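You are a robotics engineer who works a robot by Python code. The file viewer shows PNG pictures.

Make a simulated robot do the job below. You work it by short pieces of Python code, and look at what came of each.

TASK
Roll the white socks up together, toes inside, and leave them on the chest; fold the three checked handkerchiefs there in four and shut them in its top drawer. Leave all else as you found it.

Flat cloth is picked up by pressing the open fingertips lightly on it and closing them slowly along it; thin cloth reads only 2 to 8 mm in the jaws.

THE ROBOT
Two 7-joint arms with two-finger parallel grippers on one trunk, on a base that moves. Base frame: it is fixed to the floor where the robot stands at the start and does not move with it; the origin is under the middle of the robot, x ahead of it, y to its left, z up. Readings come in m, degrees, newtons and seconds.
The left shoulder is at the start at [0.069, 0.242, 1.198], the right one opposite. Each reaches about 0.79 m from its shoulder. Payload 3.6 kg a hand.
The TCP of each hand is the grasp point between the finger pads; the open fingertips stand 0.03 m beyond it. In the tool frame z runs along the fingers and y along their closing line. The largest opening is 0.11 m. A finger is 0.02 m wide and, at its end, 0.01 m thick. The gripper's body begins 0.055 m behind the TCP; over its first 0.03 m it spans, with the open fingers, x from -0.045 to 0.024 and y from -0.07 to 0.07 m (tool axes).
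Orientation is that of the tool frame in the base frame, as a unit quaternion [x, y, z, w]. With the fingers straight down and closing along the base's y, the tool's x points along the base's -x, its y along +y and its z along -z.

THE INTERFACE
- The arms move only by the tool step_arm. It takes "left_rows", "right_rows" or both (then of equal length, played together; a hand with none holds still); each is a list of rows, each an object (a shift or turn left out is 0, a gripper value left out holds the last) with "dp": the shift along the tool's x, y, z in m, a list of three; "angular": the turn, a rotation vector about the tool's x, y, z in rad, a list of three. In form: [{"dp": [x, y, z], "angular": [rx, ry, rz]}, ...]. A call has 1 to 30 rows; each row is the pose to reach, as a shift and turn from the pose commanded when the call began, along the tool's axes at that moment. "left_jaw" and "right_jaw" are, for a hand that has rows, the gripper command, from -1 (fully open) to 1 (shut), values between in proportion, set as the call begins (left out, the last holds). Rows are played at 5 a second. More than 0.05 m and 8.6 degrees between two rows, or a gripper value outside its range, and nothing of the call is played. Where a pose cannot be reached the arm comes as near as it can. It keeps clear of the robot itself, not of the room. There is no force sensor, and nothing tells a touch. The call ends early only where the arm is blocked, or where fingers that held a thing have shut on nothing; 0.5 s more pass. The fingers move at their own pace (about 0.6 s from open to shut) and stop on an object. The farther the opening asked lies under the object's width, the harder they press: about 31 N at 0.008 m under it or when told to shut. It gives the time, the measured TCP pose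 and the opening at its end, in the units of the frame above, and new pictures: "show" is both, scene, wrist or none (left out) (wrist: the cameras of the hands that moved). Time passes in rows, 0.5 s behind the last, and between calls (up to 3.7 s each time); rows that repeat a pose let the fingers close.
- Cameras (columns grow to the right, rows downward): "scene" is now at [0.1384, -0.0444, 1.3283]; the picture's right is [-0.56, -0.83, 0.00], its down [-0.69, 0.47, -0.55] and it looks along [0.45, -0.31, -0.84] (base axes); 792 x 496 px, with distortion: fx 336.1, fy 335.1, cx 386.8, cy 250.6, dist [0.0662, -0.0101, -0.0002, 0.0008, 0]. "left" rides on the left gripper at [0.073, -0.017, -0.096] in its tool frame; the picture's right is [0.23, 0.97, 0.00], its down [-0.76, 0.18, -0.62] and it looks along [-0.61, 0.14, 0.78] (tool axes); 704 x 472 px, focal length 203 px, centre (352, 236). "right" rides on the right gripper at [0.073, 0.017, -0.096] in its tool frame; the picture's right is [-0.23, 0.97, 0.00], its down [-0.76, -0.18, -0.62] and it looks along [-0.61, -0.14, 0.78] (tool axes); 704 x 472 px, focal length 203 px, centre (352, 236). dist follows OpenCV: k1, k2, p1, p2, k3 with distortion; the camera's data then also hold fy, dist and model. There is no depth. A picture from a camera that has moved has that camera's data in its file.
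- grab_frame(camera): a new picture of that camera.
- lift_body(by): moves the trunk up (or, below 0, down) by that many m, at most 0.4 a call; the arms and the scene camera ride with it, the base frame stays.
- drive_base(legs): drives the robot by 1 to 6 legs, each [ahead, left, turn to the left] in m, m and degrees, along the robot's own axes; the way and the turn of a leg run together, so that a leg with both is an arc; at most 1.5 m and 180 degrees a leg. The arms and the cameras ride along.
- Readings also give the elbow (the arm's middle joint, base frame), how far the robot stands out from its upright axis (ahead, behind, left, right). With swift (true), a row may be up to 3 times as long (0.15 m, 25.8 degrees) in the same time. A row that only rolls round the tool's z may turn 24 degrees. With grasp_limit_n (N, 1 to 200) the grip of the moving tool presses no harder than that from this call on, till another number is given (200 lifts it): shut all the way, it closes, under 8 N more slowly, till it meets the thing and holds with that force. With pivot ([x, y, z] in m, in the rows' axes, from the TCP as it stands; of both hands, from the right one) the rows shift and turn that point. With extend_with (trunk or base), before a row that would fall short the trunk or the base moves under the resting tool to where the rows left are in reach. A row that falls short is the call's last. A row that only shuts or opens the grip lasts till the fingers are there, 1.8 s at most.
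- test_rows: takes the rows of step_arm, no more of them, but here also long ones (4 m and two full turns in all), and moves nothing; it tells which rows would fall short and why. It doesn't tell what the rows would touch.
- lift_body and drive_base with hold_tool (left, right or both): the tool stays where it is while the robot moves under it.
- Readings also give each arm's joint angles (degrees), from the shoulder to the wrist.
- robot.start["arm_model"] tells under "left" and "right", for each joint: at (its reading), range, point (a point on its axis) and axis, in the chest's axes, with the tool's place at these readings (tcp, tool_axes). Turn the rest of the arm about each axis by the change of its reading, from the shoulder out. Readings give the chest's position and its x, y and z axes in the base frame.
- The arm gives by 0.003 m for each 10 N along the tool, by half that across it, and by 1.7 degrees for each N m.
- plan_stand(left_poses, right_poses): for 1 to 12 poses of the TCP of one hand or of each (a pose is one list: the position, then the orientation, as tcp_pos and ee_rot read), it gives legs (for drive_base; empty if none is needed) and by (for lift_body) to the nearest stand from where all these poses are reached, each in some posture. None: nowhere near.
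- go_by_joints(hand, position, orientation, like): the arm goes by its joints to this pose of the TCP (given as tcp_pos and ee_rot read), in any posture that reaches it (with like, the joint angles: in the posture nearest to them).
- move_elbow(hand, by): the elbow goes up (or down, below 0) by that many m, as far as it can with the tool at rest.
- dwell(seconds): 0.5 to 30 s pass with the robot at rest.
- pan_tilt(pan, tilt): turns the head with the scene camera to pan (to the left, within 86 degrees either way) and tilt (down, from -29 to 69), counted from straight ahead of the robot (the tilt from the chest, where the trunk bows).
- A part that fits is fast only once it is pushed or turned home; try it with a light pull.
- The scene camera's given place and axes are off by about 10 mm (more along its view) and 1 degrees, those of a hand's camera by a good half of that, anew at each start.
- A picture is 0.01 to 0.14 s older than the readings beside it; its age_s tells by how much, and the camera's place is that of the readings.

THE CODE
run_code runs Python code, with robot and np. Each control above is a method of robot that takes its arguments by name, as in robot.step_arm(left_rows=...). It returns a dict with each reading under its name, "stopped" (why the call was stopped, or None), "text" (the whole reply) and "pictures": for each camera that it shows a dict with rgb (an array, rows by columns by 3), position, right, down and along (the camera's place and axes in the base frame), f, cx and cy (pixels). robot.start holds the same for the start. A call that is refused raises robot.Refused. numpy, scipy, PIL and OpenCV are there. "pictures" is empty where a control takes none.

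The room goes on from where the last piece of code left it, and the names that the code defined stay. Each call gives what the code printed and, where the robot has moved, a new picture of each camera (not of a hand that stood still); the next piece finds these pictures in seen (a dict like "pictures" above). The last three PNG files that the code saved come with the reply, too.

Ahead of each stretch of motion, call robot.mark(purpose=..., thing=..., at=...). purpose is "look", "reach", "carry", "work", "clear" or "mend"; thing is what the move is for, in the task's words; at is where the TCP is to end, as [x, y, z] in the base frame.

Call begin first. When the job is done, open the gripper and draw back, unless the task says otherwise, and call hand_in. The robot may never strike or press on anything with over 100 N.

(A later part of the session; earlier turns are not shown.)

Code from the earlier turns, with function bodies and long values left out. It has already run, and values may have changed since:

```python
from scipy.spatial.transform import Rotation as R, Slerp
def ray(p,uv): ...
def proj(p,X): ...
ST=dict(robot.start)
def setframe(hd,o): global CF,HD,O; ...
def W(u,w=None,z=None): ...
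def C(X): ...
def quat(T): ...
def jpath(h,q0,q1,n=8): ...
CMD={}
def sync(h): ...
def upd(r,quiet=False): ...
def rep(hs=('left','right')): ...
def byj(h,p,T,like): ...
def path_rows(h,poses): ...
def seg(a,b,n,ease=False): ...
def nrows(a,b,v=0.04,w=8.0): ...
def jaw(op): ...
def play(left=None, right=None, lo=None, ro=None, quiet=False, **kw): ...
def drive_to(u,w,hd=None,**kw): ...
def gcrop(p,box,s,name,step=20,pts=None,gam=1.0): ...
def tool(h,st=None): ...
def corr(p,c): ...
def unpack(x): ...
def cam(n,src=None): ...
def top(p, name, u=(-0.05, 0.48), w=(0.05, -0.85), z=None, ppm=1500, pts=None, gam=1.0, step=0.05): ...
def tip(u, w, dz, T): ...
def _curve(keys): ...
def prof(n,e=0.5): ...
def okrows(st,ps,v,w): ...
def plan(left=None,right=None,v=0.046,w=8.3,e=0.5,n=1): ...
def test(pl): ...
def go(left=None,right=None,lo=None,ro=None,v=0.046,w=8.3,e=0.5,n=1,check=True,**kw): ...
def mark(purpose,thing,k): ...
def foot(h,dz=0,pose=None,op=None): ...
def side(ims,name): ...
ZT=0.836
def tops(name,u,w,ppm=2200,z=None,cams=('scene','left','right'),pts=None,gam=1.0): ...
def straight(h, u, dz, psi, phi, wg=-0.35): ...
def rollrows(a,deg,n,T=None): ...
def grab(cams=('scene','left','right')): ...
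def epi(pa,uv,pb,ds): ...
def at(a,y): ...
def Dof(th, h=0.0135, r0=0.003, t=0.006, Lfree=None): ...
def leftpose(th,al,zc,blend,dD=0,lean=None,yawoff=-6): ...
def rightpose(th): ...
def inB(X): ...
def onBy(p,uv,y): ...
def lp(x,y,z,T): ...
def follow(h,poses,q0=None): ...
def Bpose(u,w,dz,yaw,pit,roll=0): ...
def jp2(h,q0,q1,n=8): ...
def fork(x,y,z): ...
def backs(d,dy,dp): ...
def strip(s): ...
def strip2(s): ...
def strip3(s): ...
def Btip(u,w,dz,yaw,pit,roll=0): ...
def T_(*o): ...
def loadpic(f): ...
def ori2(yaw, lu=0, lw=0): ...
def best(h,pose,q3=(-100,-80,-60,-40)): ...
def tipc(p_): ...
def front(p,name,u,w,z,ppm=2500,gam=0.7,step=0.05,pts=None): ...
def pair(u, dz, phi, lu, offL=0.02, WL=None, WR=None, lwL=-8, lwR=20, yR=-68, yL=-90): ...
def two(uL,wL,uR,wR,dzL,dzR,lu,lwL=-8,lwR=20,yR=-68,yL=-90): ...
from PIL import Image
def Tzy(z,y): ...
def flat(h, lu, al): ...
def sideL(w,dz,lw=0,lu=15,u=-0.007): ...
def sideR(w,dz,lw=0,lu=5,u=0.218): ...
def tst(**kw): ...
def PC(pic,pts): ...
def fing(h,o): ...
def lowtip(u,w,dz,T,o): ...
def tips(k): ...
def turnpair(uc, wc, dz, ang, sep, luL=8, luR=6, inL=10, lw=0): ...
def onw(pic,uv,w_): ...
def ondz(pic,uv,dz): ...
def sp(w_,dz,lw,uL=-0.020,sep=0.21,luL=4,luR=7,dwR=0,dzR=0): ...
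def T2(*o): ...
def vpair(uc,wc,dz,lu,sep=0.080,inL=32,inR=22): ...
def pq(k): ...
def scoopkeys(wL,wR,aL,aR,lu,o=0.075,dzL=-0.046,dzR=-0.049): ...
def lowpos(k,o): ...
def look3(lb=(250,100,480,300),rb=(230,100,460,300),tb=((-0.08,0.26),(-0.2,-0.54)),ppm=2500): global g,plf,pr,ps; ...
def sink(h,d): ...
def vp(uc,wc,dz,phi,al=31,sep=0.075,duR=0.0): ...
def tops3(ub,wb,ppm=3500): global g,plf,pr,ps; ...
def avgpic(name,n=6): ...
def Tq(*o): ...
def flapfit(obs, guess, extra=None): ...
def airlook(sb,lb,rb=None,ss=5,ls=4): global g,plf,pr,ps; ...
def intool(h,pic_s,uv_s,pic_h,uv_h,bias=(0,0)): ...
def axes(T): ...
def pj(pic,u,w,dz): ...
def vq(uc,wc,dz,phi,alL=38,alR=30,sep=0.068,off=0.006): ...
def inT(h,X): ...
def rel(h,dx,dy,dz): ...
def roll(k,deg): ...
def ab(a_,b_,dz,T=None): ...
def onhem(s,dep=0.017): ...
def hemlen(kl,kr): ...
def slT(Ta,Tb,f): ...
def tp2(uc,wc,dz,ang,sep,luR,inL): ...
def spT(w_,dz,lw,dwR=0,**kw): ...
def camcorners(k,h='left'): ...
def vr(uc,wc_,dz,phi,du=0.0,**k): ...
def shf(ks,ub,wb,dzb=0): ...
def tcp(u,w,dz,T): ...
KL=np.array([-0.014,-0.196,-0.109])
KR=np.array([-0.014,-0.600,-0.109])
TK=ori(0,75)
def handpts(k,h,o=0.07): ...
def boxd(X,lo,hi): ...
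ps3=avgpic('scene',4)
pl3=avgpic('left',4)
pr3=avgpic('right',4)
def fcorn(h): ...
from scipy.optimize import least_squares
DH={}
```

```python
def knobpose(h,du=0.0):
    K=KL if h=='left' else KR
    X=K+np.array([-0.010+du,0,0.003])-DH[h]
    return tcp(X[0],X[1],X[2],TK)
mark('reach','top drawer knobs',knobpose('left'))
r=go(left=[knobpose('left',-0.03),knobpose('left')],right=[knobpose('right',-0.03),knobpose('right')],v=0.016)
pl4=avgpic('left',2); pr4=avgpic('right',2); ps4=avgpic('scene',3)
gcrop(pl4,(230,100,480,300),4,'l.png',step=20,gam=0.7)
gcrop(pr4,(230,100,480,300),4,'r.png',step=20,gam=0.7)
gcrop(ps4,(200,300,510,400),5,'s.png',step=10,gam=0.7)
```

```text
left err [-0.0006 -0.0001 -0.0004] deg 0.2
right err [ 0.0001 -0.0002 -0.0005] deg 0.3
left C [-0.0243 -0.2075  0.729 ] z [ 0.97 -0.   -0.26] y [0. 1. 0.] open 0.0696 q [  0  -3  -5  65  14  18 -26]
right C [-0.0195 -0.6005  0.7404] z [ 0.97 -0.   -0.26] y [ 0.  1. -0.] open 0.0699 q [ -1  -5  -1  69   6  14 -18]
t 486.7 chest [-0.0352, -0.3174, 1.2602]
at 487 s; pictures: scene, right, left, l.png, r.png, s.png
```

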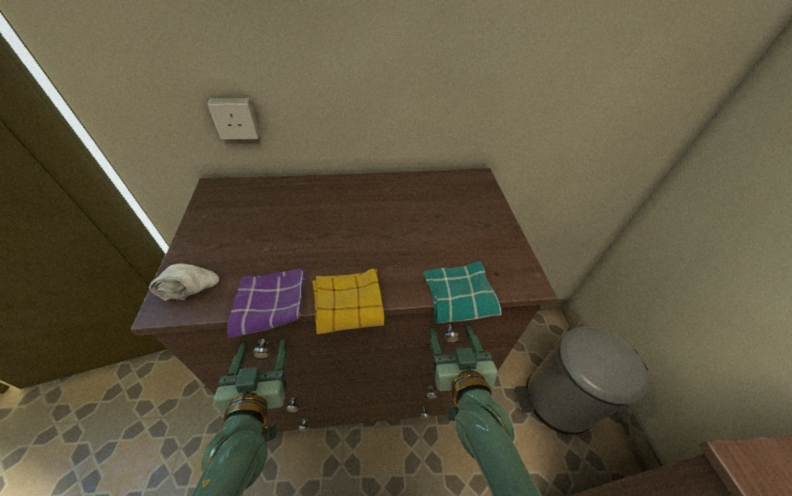

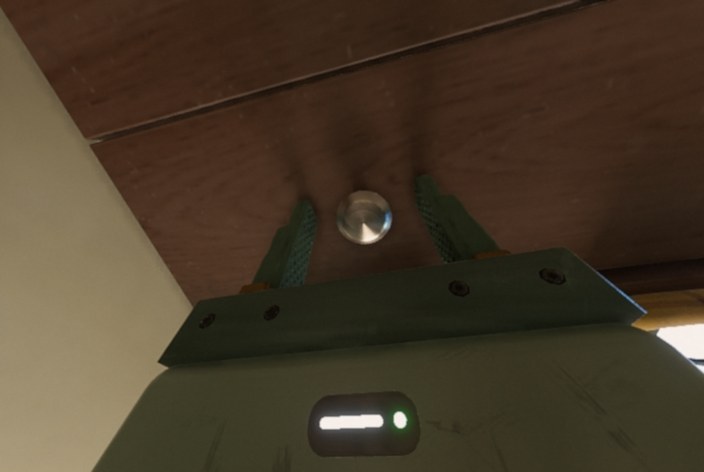

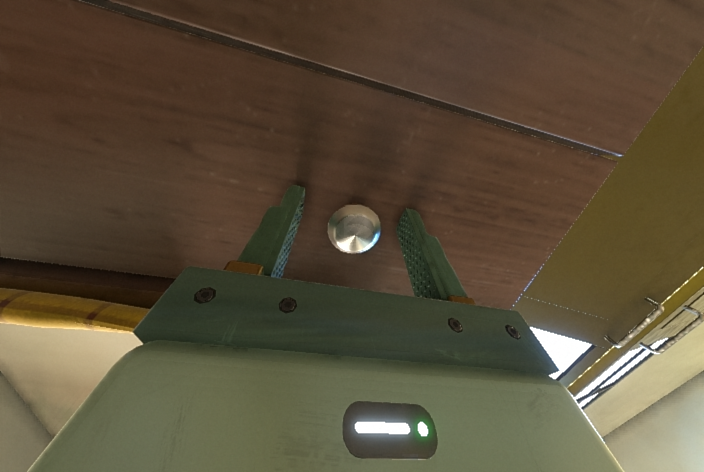

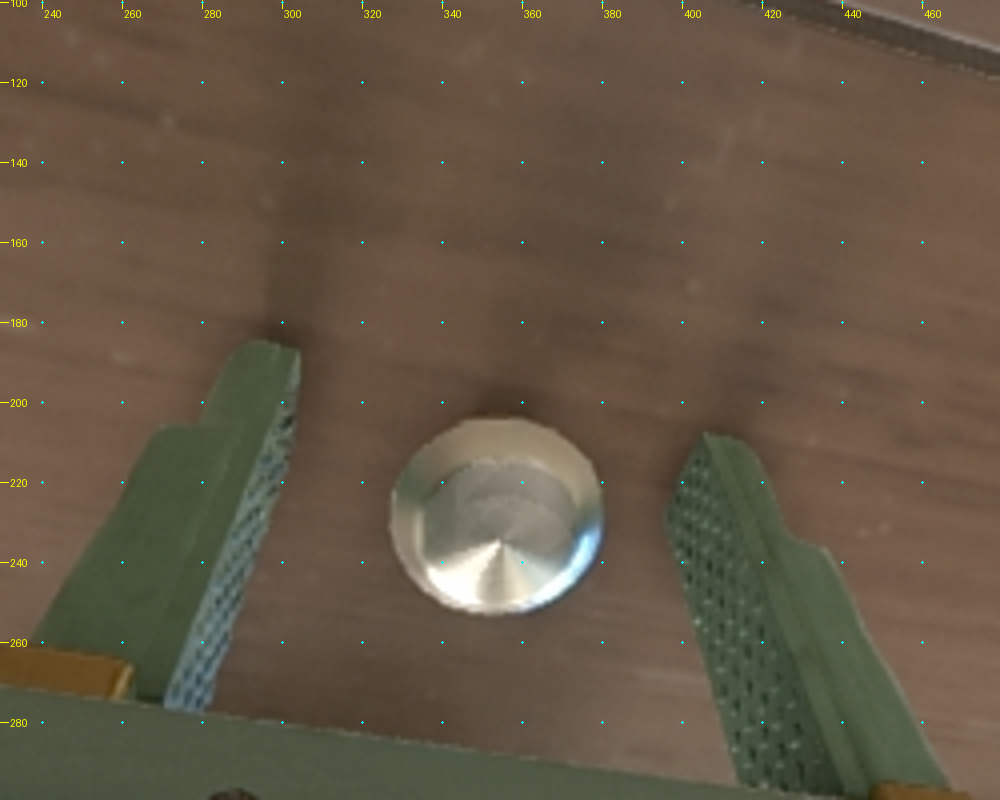

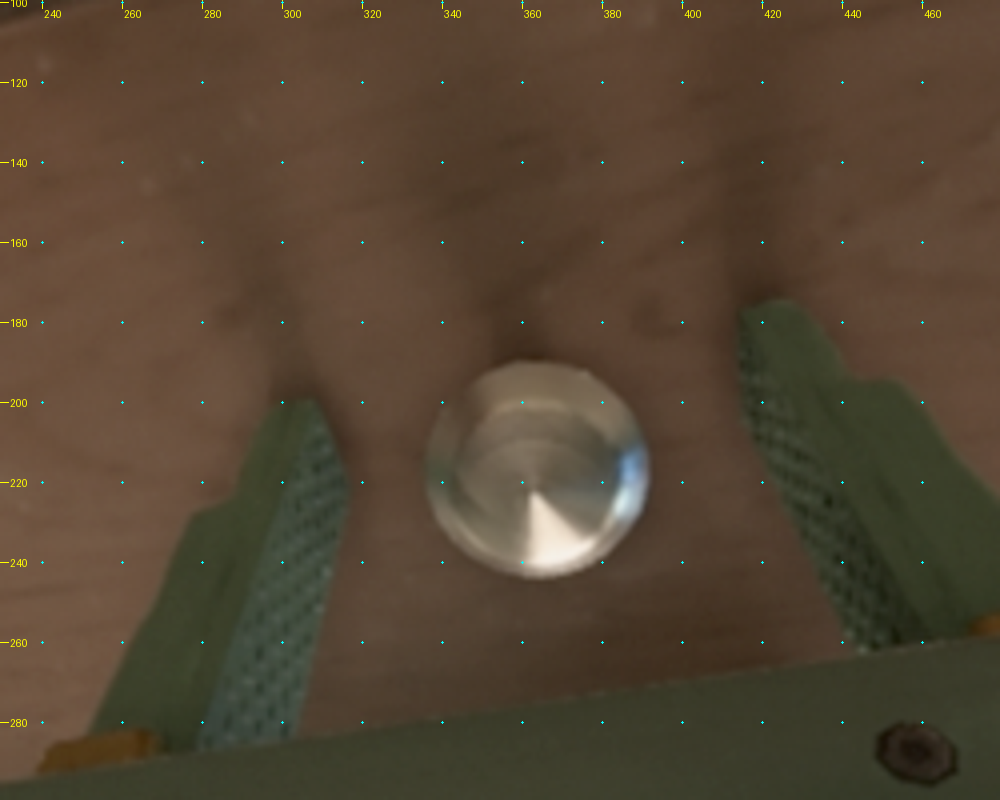

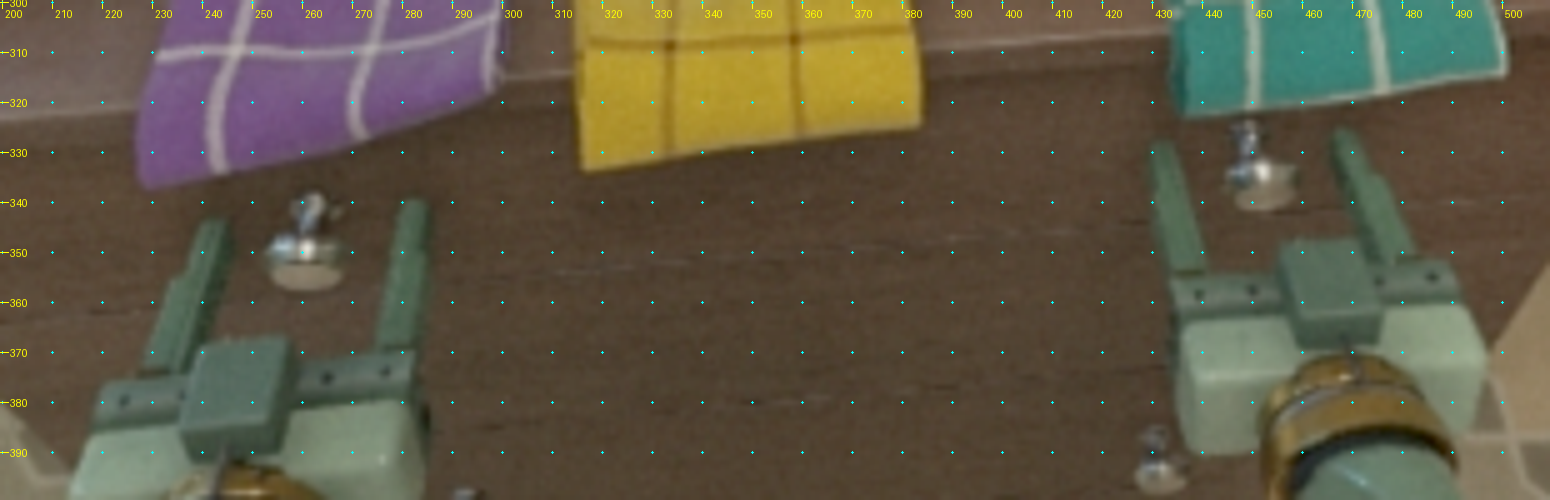

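```python
KT={}
for h,pa,ua,pb,ub in (('left',pl3,(338,186),pl4,(353.7,228.5)),('right',pr3,(363.3,194),pr4,(364,216.5))):
    X,res=Tq((pa,ua),(pb,ub)); p,T=CMD[h]
    KT[h]=T.T@(W(X[0],X[1],X[2]+ZT)-p)
    d=np.ravel(ray(pb,ub)); d/=np.linalg.norm(d); 
    print(h,X,res,KT[h].round(4), [ (T.T@(pb['position']+d*s-p)).round(4) for s in (0.125,0.13,0.135)])
```

```text
left [-0.022 -0.208 -0.112] [0.6 0.9] [ 0.0048 -0.0006  0.003 ] [array([0.002 , 0.0002, 0.0068]), array([-0.0009,  0.0009,  0.0108]), array([-0.0038,  0.0015,  0.0149])]
right [ 0.003 -0.601 -0.095] [0.3 0.4] [-0.006  -0.0007  0.0218] [array([0.0002, 0.0006, 0.0127]), array([-0.0025,  0.0003,  0.0169]), array([-0.0052, -0.0001,  0.0211])]
at 487 s; pictures: none, as the robot has not moved
```

```python
mark('work','top drawer',knobpose('left',-0.27))
r=play([CMD['left']]*3,[CMD['right']]*3,lo=0.0,ro=0.0,grasp_limit_n=200)
print(ST['left_opening'],ST['right_opening'])
assert 0.024<ST['left_opening']<0.04 and 0.024<ST['right_opening']<0.04
r=go(left=[knobpose('left',-0.08)],right=[knobpose('right',-0.08)],v=0.010)
ps5=avgpic('scene',3)
gcrop(ps5,(120,240,580,440),3.4,'s.png',step=20,gam=0.7)
```

```text
left err [-0.0003  0.0006 -0.0006] deg 0.2
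right err [ 0.0005 -0.0004  0.0001] deg 0.3
left C [-0.024  -0.2069  0.7288] z [ 0.97 -0.   -0.26] y [0. 1. 0.] open 0.0343 q [  0  -3  -5  66  15  18 -26]
right C [-0.0191 -0.6007  0.741 ] z [ 0.97 -0.   -0.26] y [ 0.  1. -0.] open 0.0343 q [ -1  -5  -1  69   6  14 -18]
t 487.6 chest [-0.0348, -0.3172, 1.2602]
0.0343 0.0343
left err [ 0.0042  0.0002 -0.0006] deg 0.2
right err [ 0.0049 -0.0006  0.    ] deg 0.3
left C [-0.0995 -0.2072  0.7288] z [ 0.97 -0.   -0.26] y [ 0.  1. -0.] open 0.0343 q [-13  -2  -6  77  13  21 -26]
right C [-0.0947 -0.6009  0.7409] z [ 0.97 -0.   -0.26] y [-0.    1.   -0.01] open 0.0343 q [-14  -4  -3  80   5  17 -18]
t 490.0 chest [-0.0333, -0.3174, 1.2601]
at 490 s; pictures: scene, right, left, s.png
```

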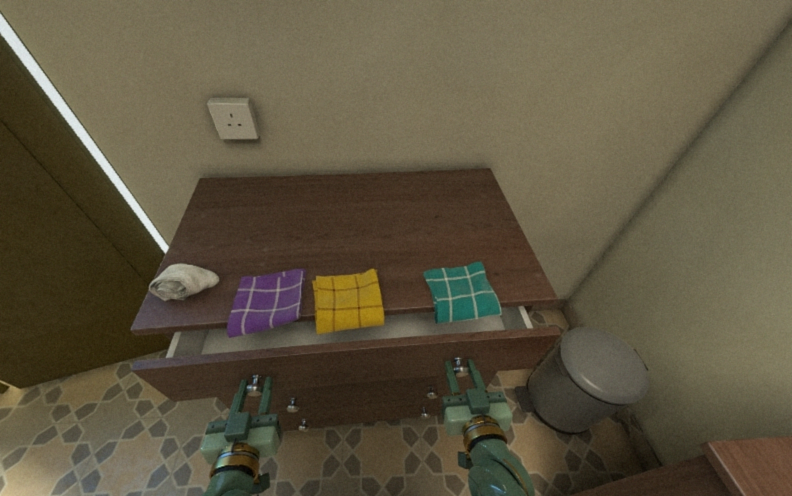

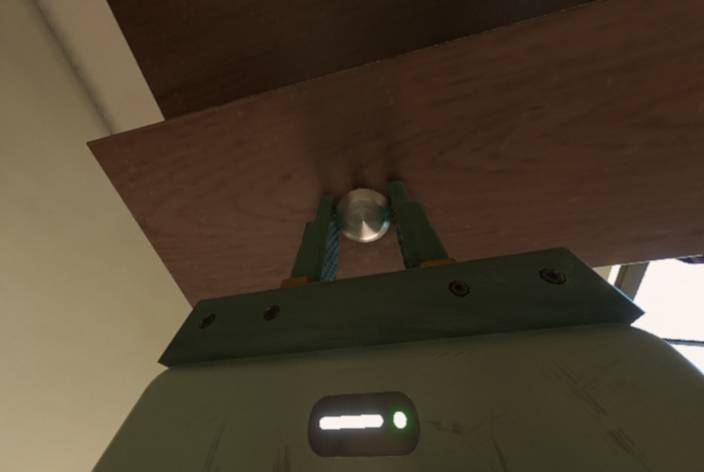

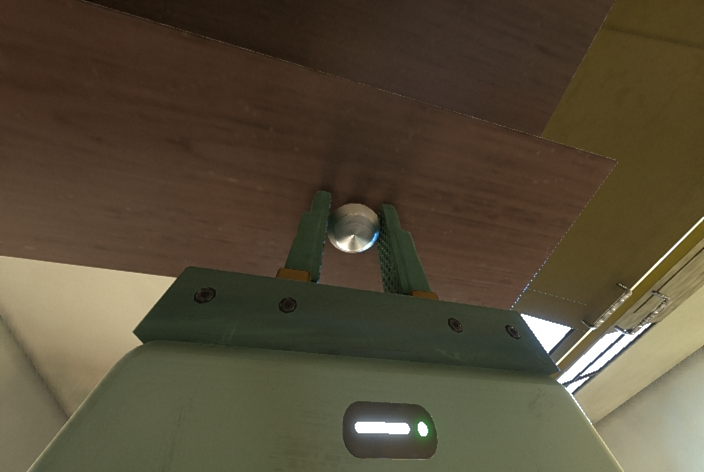

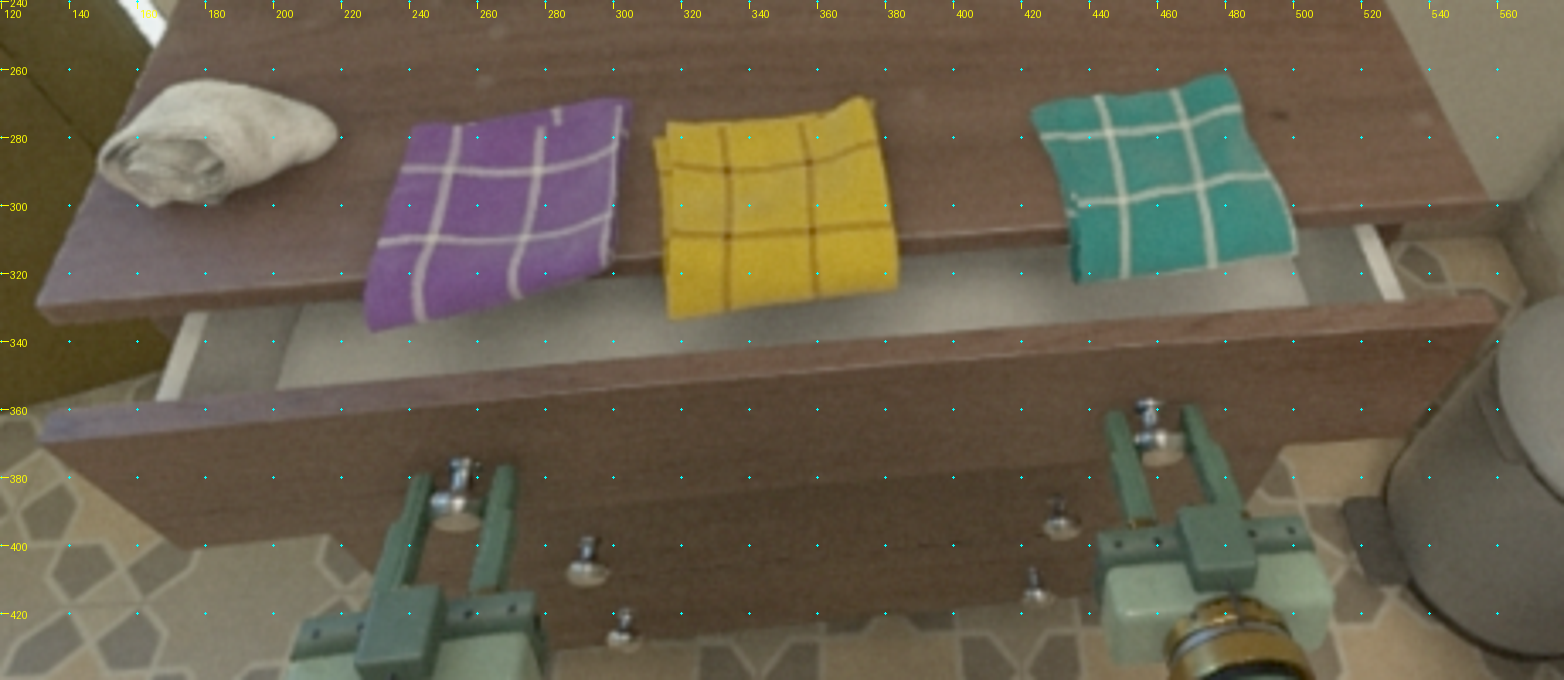

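```python
r=go(left=[knobpose('left',-0.26)],right=[knobpose('right',-0.26)],v=0.02)
ps6=avgpic('scene',6)
gcrop(ps6,(100,240,620,496),3,'s.png',step=20,gam=0.7)
print(ST['left_elbow'],ST['right_elbow'],ST['stands out'])
```

```text
left err [ 0.0032  0.0003 -0.0003] deg 0.2
right err [ 0.0046 -0.0013 -0.0009] deg 0.4
left C [-0.2805 -0.2071  0.7291] z [ 0.97 -0.   -0.26] y [ 0.  1. -0.] open 0.0343 q [-37   2 -11  84   9  41 -30]
right C [-0.275  -0.6016  0.74  ] z [ 0.97 -0.   -0.25] y [ 0.  1. -0.] open 0.0342 q [-39   0  -8  88   4  37 -24]
t 492.8 chest [-0.0339, -0.3178, 1.2602]
[-0.1352, -0.0342, 1.0089] [-0.2669, -0.503, 1.0141] [0.25, 0.33, 0.3, 0.3]
at 493 s; pictures: scene, right, left, s.png
```

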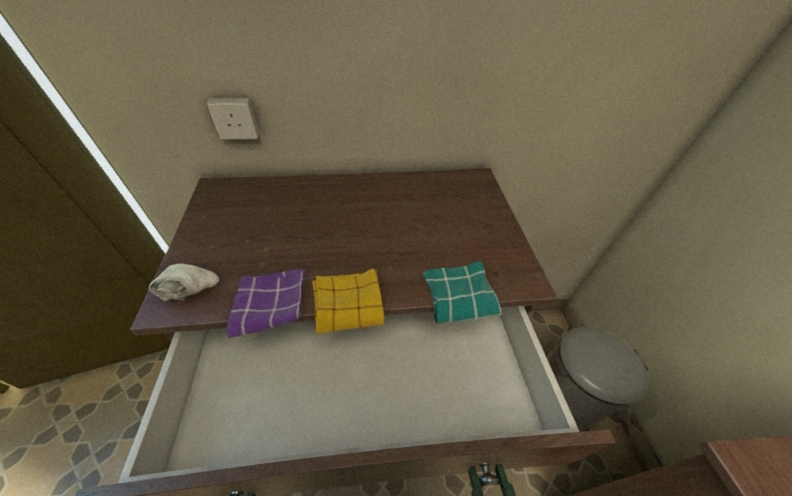

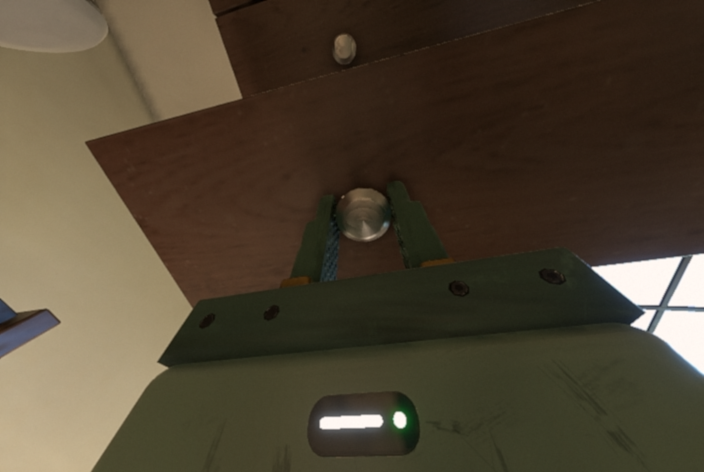

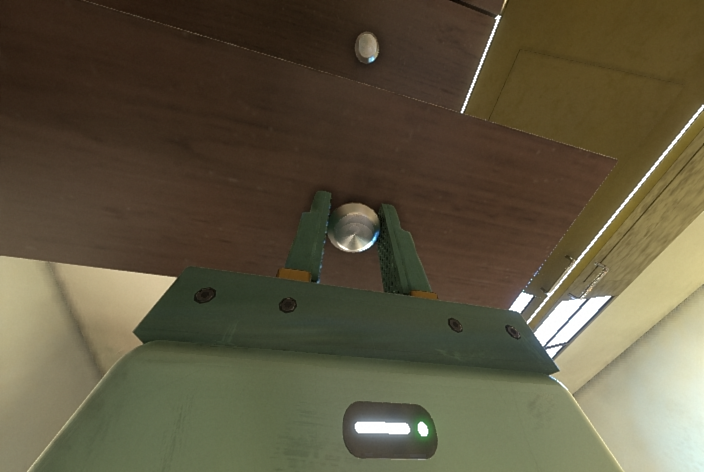

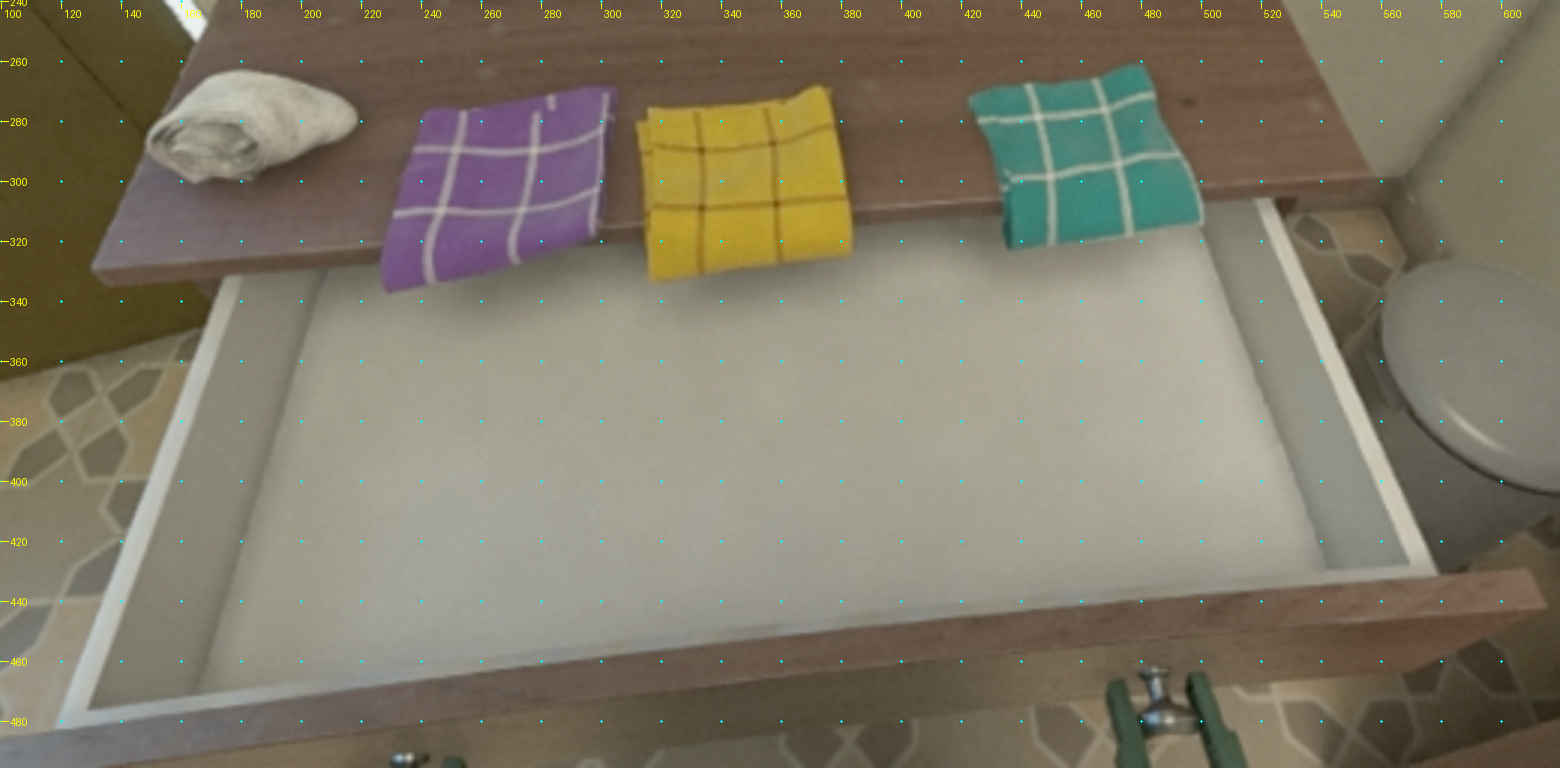

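```python
gcrop(ps6,(70,420,220,496),10,'a.png',step=10,gam=0.8)
gcrop(ps6,(480,400,630,476),10,'b.png',step=10,gam=0.8)
for dz in (-0.023,-0.03):
    print('panel',dz,[ondz(ps6,uv,dz).round(3) for uv in ((608,430),(614,442.5),(400,441),(400,451))])
for zt in (-0.03,-0.04,-0.05,-0.06):
    a=[ondz(ps6,uv,zt).round(3) for uv in ((179.5,332),(129,476),(517.5,307),(569,428),(173.5,332),(524,307))]
    wl=(a[0][1]+a[1][1])/2; wr=(a[2][1]+a[3][1])/2
    print(zt,a)
    print('   floor',[onw(ps6,uv,wl).round(3) for uv in ((208,330),(188,400),(166,470))],[onw(ps6,uv,wr).round(3) for uv in ((500,316),(521,370),(542,428))])
```

```text
panel -0.023 [array([-0.229, -0.782, -0.023]), array([-0.246, -0.782, -0.023]), array([-0.22 , -0.457, -0.023]), array([-0.233, -0.456, -0.023])]
panel -0.03 [array([-0.228, -0.787, -0.03 ]), array([-0.245, -0.786, -0.03 ]), array([-0.219, -0.458, -0.03 ]), array([-0.232, -0.456, -0.03 ])]
-0.03 [array([ 0.002, -0.068, -0.03 ]), array([-0.221, -0.072, -0.03 ]), array([ 0.002, -0.728, -0.03 ]), array([-0.221, -0.727, -0.03 ]), array([ 0.003, -0.058, -0.03 ]), array([ 0.001, -0.741, -0.03 ])]
   floor [array([ 0.058, -0.07 , -0.127]), array([-0.087, -0.07 , -0.132]), array([-0.198, -0.07 , -0.13 ])] [array([ 0.035, -0.728, -0.121]), array([-0.093, -0.728, -0.118]), array([-0.198, -0.728, -0.123])]
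-0.04 [array([ 0.008, -0.062, -0.04 ]), array([-0.219, -0.066, -0.04 ]), array([ 0.008, -0.733, -0.04 ]), array([-0.219, -0.733, -0.04 ]), array([ 0.009, -0.052, -0.04 ]), array([ 0.007, -0.747, -0.04 ])]
   floor [array([ 0.066, -0.064, -0.14 ]), array([-0.082, -0.064, -0.144]), array([-0.196, -0.064, -0.142])] [array([ 0.041, -0.733, -0.133]), array([-0.089, -0.733, -0.13 ]), array([-0.196, -0.733, -0.135])]
-0.05 [array([ 0.014, -0.057, -0.05 ]), array([-0.216, -0.06 , -0.05 ]), array([ 0.013, -0.738, -0.05 ]), array([-0.217, -0.738, -0.05 ]), array([ 0.015, -0.046, -0.05 ]), array([ 0.012, -0.752, -0.05 ])]
   floor [array([ 0.072, -0.058, -0.151]), array([-0.078, -0.058, -0.155]), array([-0.193, -0.058, -0.153])] [array([ 0.047, -0.738, -0.144]), array([-0.085, -0.738, -0.141]), array([-0.193, -0.738, -0.146])]
-0.06 [array([ 0.02 , -0.051, -0.06 ]), array([-0.214, -0.055, -0.06 ]), array([ 0.019, -0.744, -0.06 ]), array([-0.215, -0.743, -0.06 ]), array([ 0.021, -0.04 , -0.06 ]), array([ 0.018, -0.758, -0.06 ])]
   floor [array([ 0.079, -0.053, -0.162]), array([-0.074, -0.053, -0.166]), array([-0.191, -0.053, -0.164])] [array([ 0.054, -0.744, -0.156]), array([-0.08 , -0.744, -0.153]), array([-0.191, -0.744, -0.157])]
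at 493 s; pictures: a.png, b.png
```

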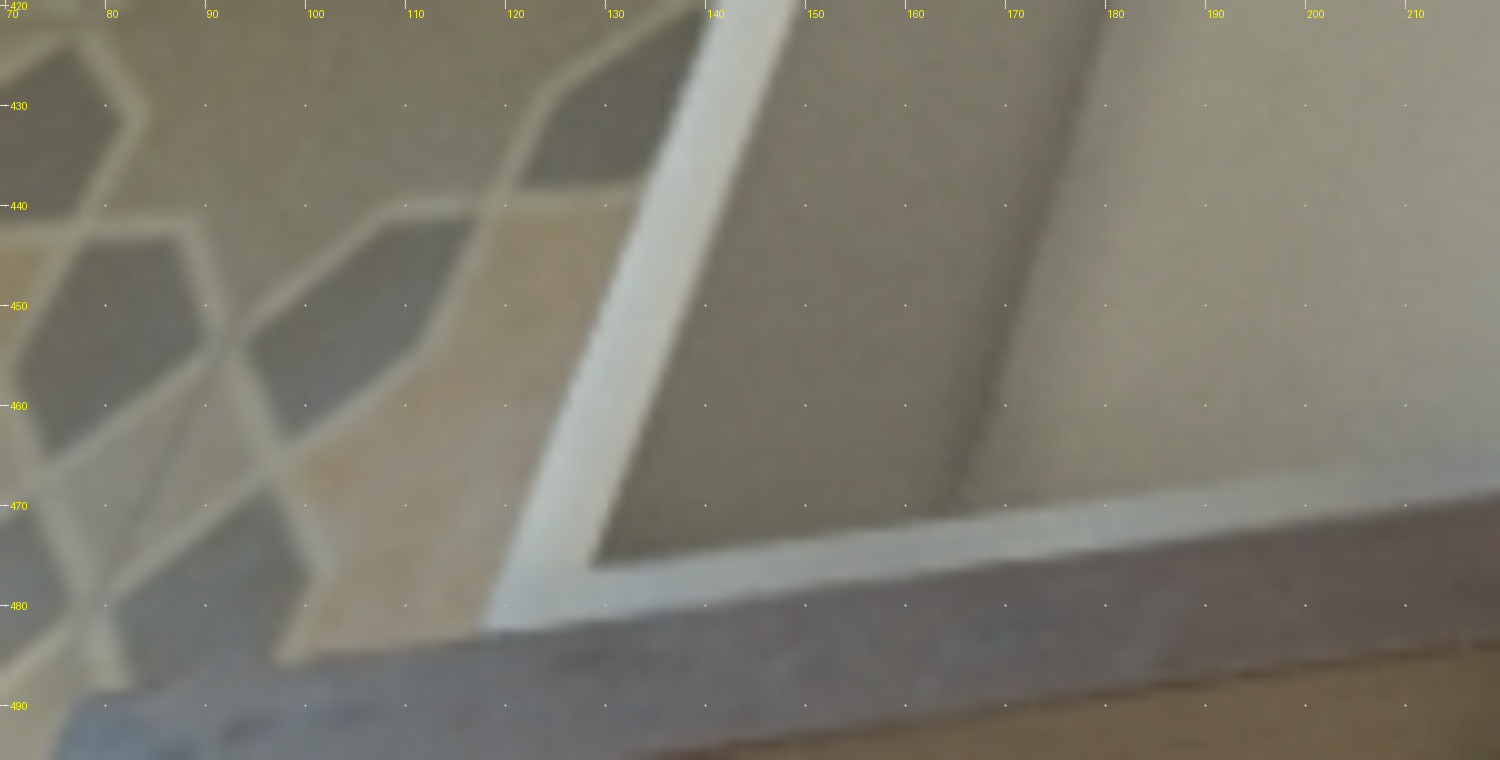

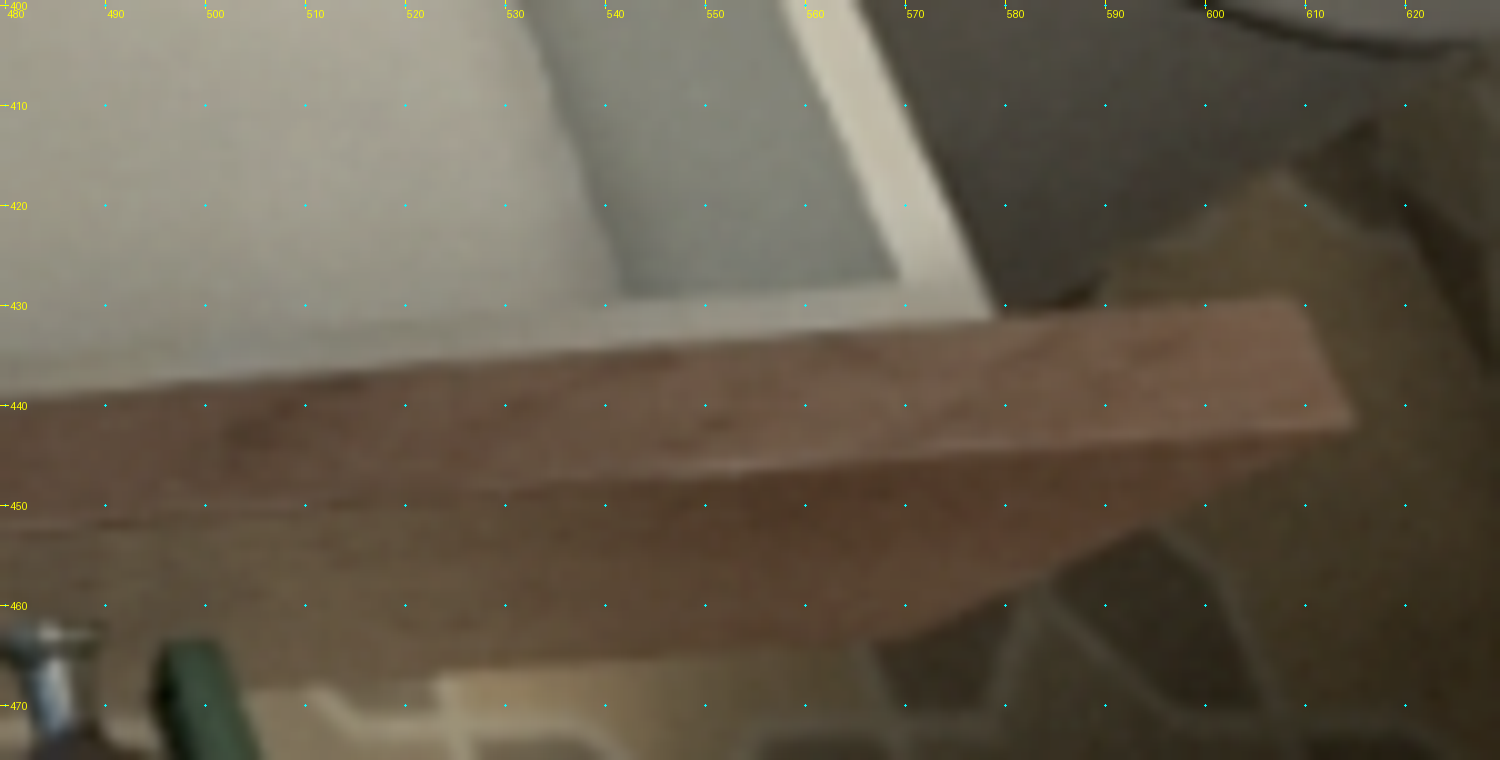

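```python
print(tst(left=[knobpose('left',-0.29),knobpose('left',-0.33)],right=[knobpose('right',-0.29),knobpose('right',-0.33)],v=0.02))
DD=0.26
for dd in (0.275,0.29):
    r=go(left=[knobpose('left',-dd)],right=[knobpose('right',-dd)],v=0.008); DD=dd
    e=max((np.array(ST[h+'_tcp_pos'])-CMD[h][0])@CF[:,0] for h in ('left','right'))
    if e>0.008: print('stop reached',e); break
ps7=avgpic('scene',6)
print([ondz(ps7,uv,-0.023).round(3) for uv in ((620,450),)])
gcrop(ps7,(100,240,660,496),2.8,'s.png',step=20,gam=0.7)
```

```text
every row is in reach
left err [ 0.0033  0.0006 -0.0004] deg 0.2
right err [ 0.0048 -0.0012 -0.001 ] deg 0.4
left C [-0.2954 -0.2069  0.729 ] z [ 0.97 -0.   -0.26] y [ 0.  1. -0.] open 0.0343 q [-39   2 -12  84   8  43 -30]
right C [-0.2898 -0.6015  0.7399] z [ 0.97 -0.   -0.25] y [ 0.  1. -0.] open 0.0342 q [-40   0  -8  88   3  40 -25]
t 493.6 chest [-0.0338, -0.3179, 1.2601]
left err [ 0.0032  0.0002 -0.0003] deg 0.2
right err [ 0.0048 -0.0013 -0.0012] deg 0.4
left C [-0.3105 -0.2073  0.7291] z [ 0.97 -0.   -0.26] y [ 0.  1. -0.] open 0.0343 q [-40   3 -12  84   7  46 -31]
right C [-0.3048 -0.6016  0.7397] z [ 0.97 -0.   -0.25] y [ 0.  1. -0.] open 0.0342 q [-42   1  -8  87   2  42 -25]
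t 494.4 chest [-0.034, -0.3177, 1.2602]
[array([-0.256, -0.785, -0.023])]
at 494 s; pictures: scene, right, left, s.png
```

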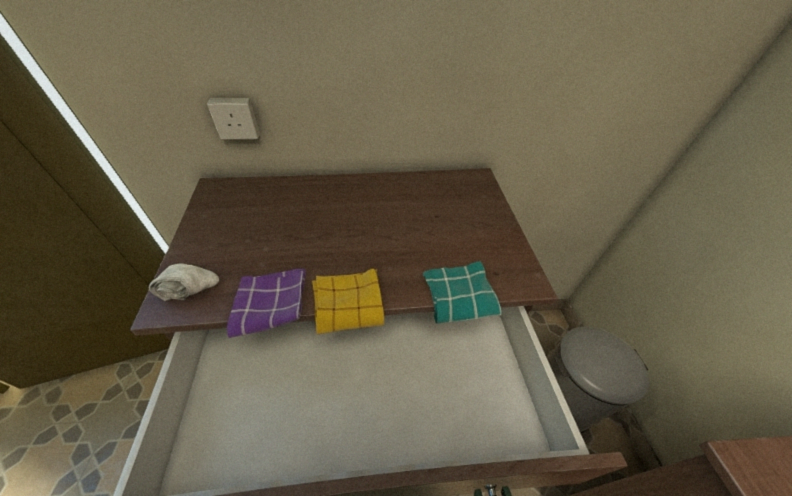

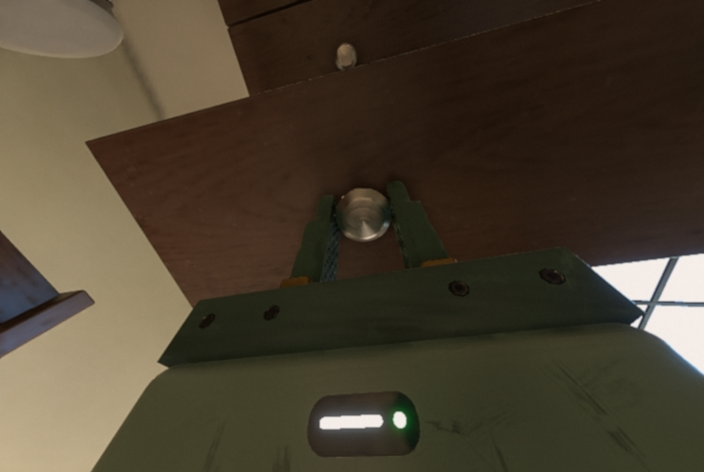

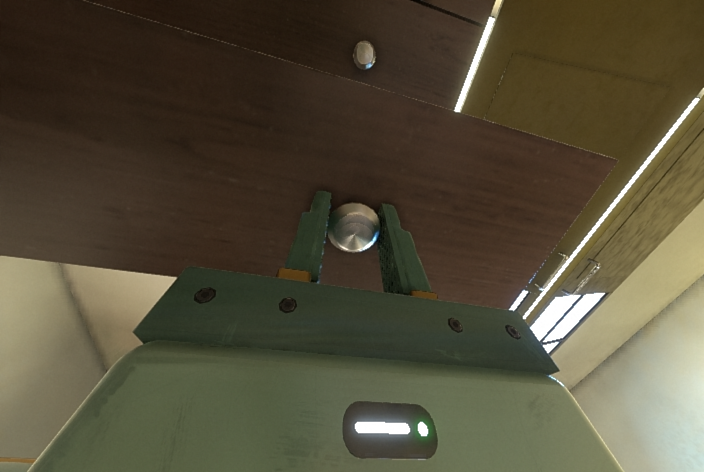

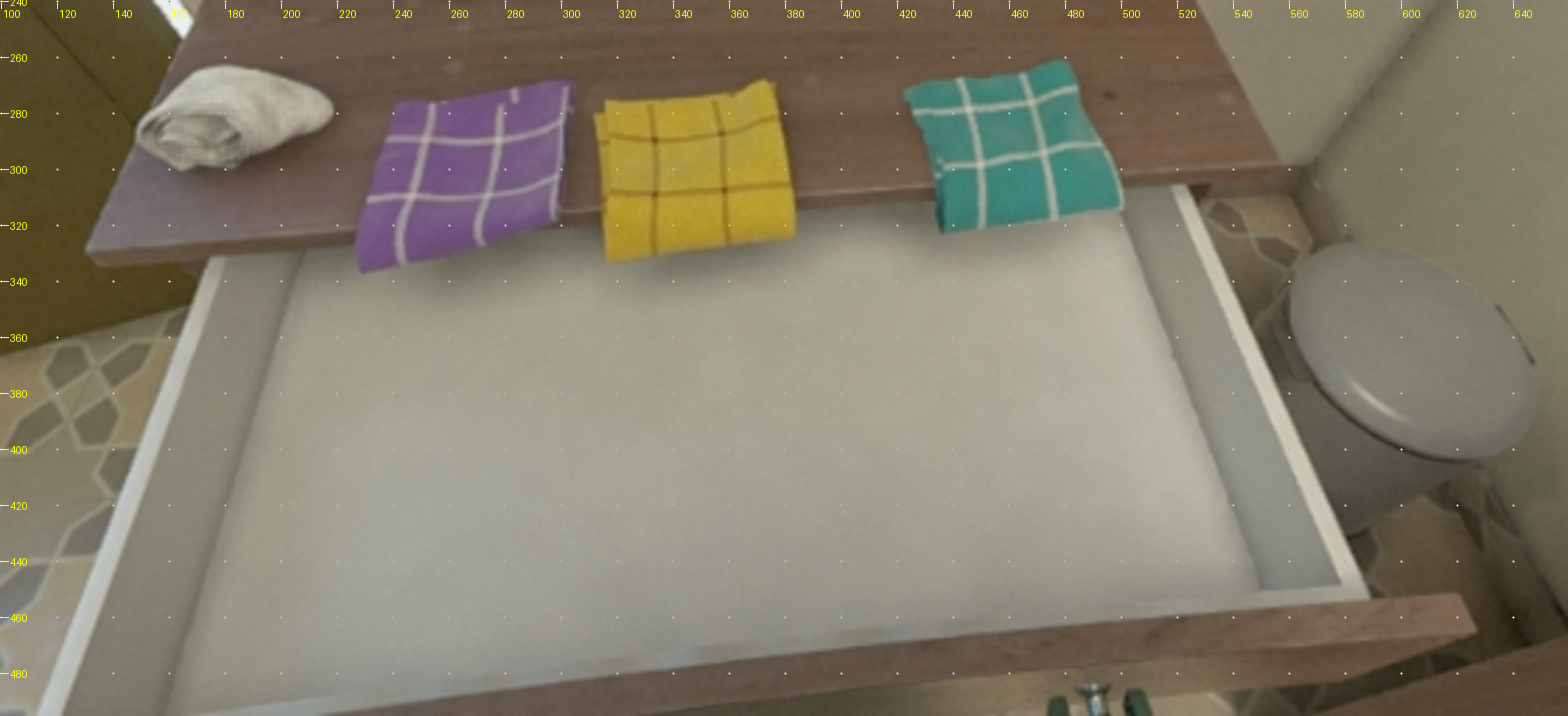

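```python
OBS={'panel':((-0.276,-0.785,-0.196),(-0.247,-0.015,-0.023)),'wl':((-0.26,-0.058,-0.17),(0.02,-0.044,-0.04)),'wr':((-0.26,-0.754,-0.17),(0.02,-0.738,-0.04)),
     'slab':((0,-0.8,-0.022),(0.447,0,0.0)),'floor':((-0.26,-0.75,-0.17),(0.1,-0.05,-0.15))}
def handdense(k,h,o=0.07):
    p,T=k; P=[]
    for sy in (-1,1):
        for z_ in np.arange(0.03,-0.056,-0.01):
            th=0.01 if z_>0.005 else 0.018
            for x_ in (-0.01,0.01): P+=[[x_,sy*o/2,z_],[x_,sy*(o/2+th),z_]]
    for z_ in (-0.055,-0.07,-0.085,-0.10):
        for y_ in np.linspace(-0.07,0.07,9):
            for x_ in (-0.024,0.024): P.append([x_,y_,z_])
        for y_ in (-0.022,0,0.022): P.append([-0.045,y_,z_])
    for a_ in range(0,360,30):
        for z_ in np.arange(-0.11,-0.26,-0.015): P.append([0.048*np.cos(np.radians(a_)),0.048*np.sin(np.radians(a_)),z_])
    X=C(p+np.array(P)@T.T)-np.array([0,0,ZT])
    return np.vstack([X,camcorners(k,h)])
def clear(ks,h,o=0.07,obs=None):
    obs=obs or OBS
    D=np.array([[boxd(handdense(k,h,o),*b) for b in obs.values()] for k in ks])
    return {n:(round(float(D[:,i].min()),3),int(D[:,i].argmin())) for i,n in enumerate(obs)}
WC={'left':-0.232-0.008,'right':-0.612}
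FL={'left':flat('left',70,-5),'right':flat('right',70,0)}
pk={}
for h in ('left','right'):
    t0=tips(CMD[h]); F=FL[h]; wc=WC[h]
    pk[h]=[tip(-0.312,t0[1],t0[2]+0.025,TK),tip(-0.315,t0[1],0.0,slT(TK,F,0.3)),tip(-0.25,(t0[1]+wc)/2,0.062,slT(TK,F,0.75)),tip(-0.15,wc,0.045,F),lowtip(-0.08,wc,-0.03,F,0.07)]
pl=plan(left=pk['left'],right=pk['right'],v=0.035,w=8)
print(len(pl['left']),test(pl))
for h in pl: print(h,clear(pl[h][1:],h))
```

```text
19 left hand would fall short: row 11, 12, 13, 14, 15, 16, 17, 18, 19 (row 11: the arm would meet the robot's body; short by 0.006 m and 2.0 degrees; another posture of the arm reaches the last pose; with extend_with the robot looks for a place from which the rows are in reach)
left {'panel': (0.021, 16), 'wl': (0.104, 17), 'wr': (0.448, 17), 'slab': (0.066, 17), 'floor': (0.076, 0)}
right {'panel': (0.022, 16), 'wl': (0.489, 1), 'wr': (0.053, 17), 'slab': (0.067, 17), 'floor': (0.083, 0)}
at 494 s; pictures: scene
```

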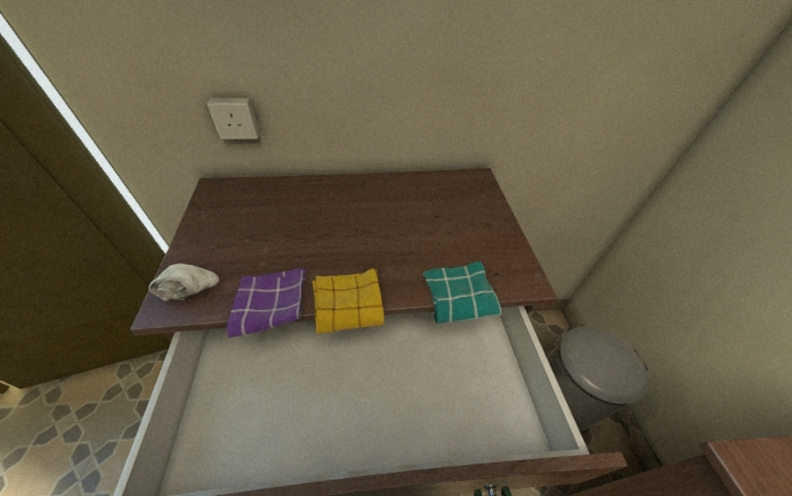

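```python
FL={'left':flat('left',70,-3),'right':flat('right',70,0)}
for h,s in (('left',1),('right',-1)):
    t0=tips(CMD[h]); F=FL[h]; wc=WC[h]; F2=flat(h,68,14)
    pk[h]=[tip(-0.312,t0[1],t0[2]+0.025,TK),tip(-0.315,t0[1]+s*0.003,0.0,slT(TK,F2,0.3)),tip(-0.25,t0[1],0.065,slT(TK,F2,0.8)),tip(-0.15,(wc*2+t0[1])/3,0.052,slT(F2,F,0.55)),lowtip(-0.075,wc,-0.03,F,0.07)]
pl=plan(left=pk['left'],right=pk['right'],v=0.035,w=8)
print(len(pl['left']),test(pl))
for h in pl: print(h,clear(pl[h][1:],h))
```

```text
24 every row is in reach
left {'panel': (0.028, 20), 'wl': (0.099, 22), 'wr': (0.452, 22), 'slab': (0.062, 22), 'floor': (0.072, 0)}
right {'panel': (0.028, 20), 'wl': (0.489, 0), 'wr': (0.053, 22), 'slab': (0.062, 22), 'floor': (0.078, 0)}
at 494 s; pictures: scene
```

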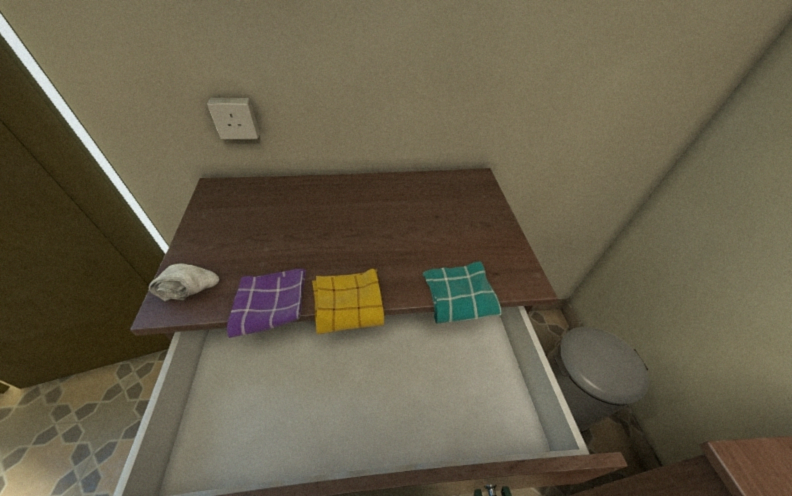

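```python
mark('clear','top drawer knobs',pk['left'][0])
r=play([CMD['left']]*2,[CMD['right']]*2,lo=0.07,ro=0.07,quiet=True)
print(ST['left_opening'],ST['right_opening'])
assert min(ST['left_opening'],ST['right_opening'])>0.06
mark('reach','purple and teal handkerchiefs',lowtip(-0.01,WC['left'],-0.005,FL['left'],0.07))
r=play(pl['left'],pl['right'])
ps8=avgpic('scene',4); pl8=avgpic('left',4); pr8=avgpic('right',4)
Image.fromarray(pl8['rgb']).resize((1408,944),Image.BICUBIC).save('l.png')
Image.fromarray(pr8['rgb']).resize((1408,944),Image.BICUBIC).save('r.png')
gcrop(ps8,(180,260,540,440),4.3,'s.png',step=10,gam=0.7,pts=list(proj(ps8,fcorn('left')))+list(proj(ps8,fcorn('right'))))
```

```text
0.0703 0.0701
left err [ 0.0006 -0.0007 -0.0003] deg 0.4
right err [ 0.0002  0.0006 -0.0006] deg 0.2
left C [-0.0906 -0.2416  0.8488] z [ 0.94  0.06 -0.34] y [0.34 0.02 0.94] open 0.0703 q [-20  -3 -15 109 -47 -26 -36]
right C [-0.0911 -0.6114  0.8485] z [ 0.94 -0.   -0.34] y [-0.34 -0.   -0.94] open 0.0701 q [-20   4  -9 112 -26 -21 -52]
t 501.8 chest [-0.0353, -0.3173, 1.2595]
at 502 s; pictures: scene, right, left, l.png, r.png, s.png
```

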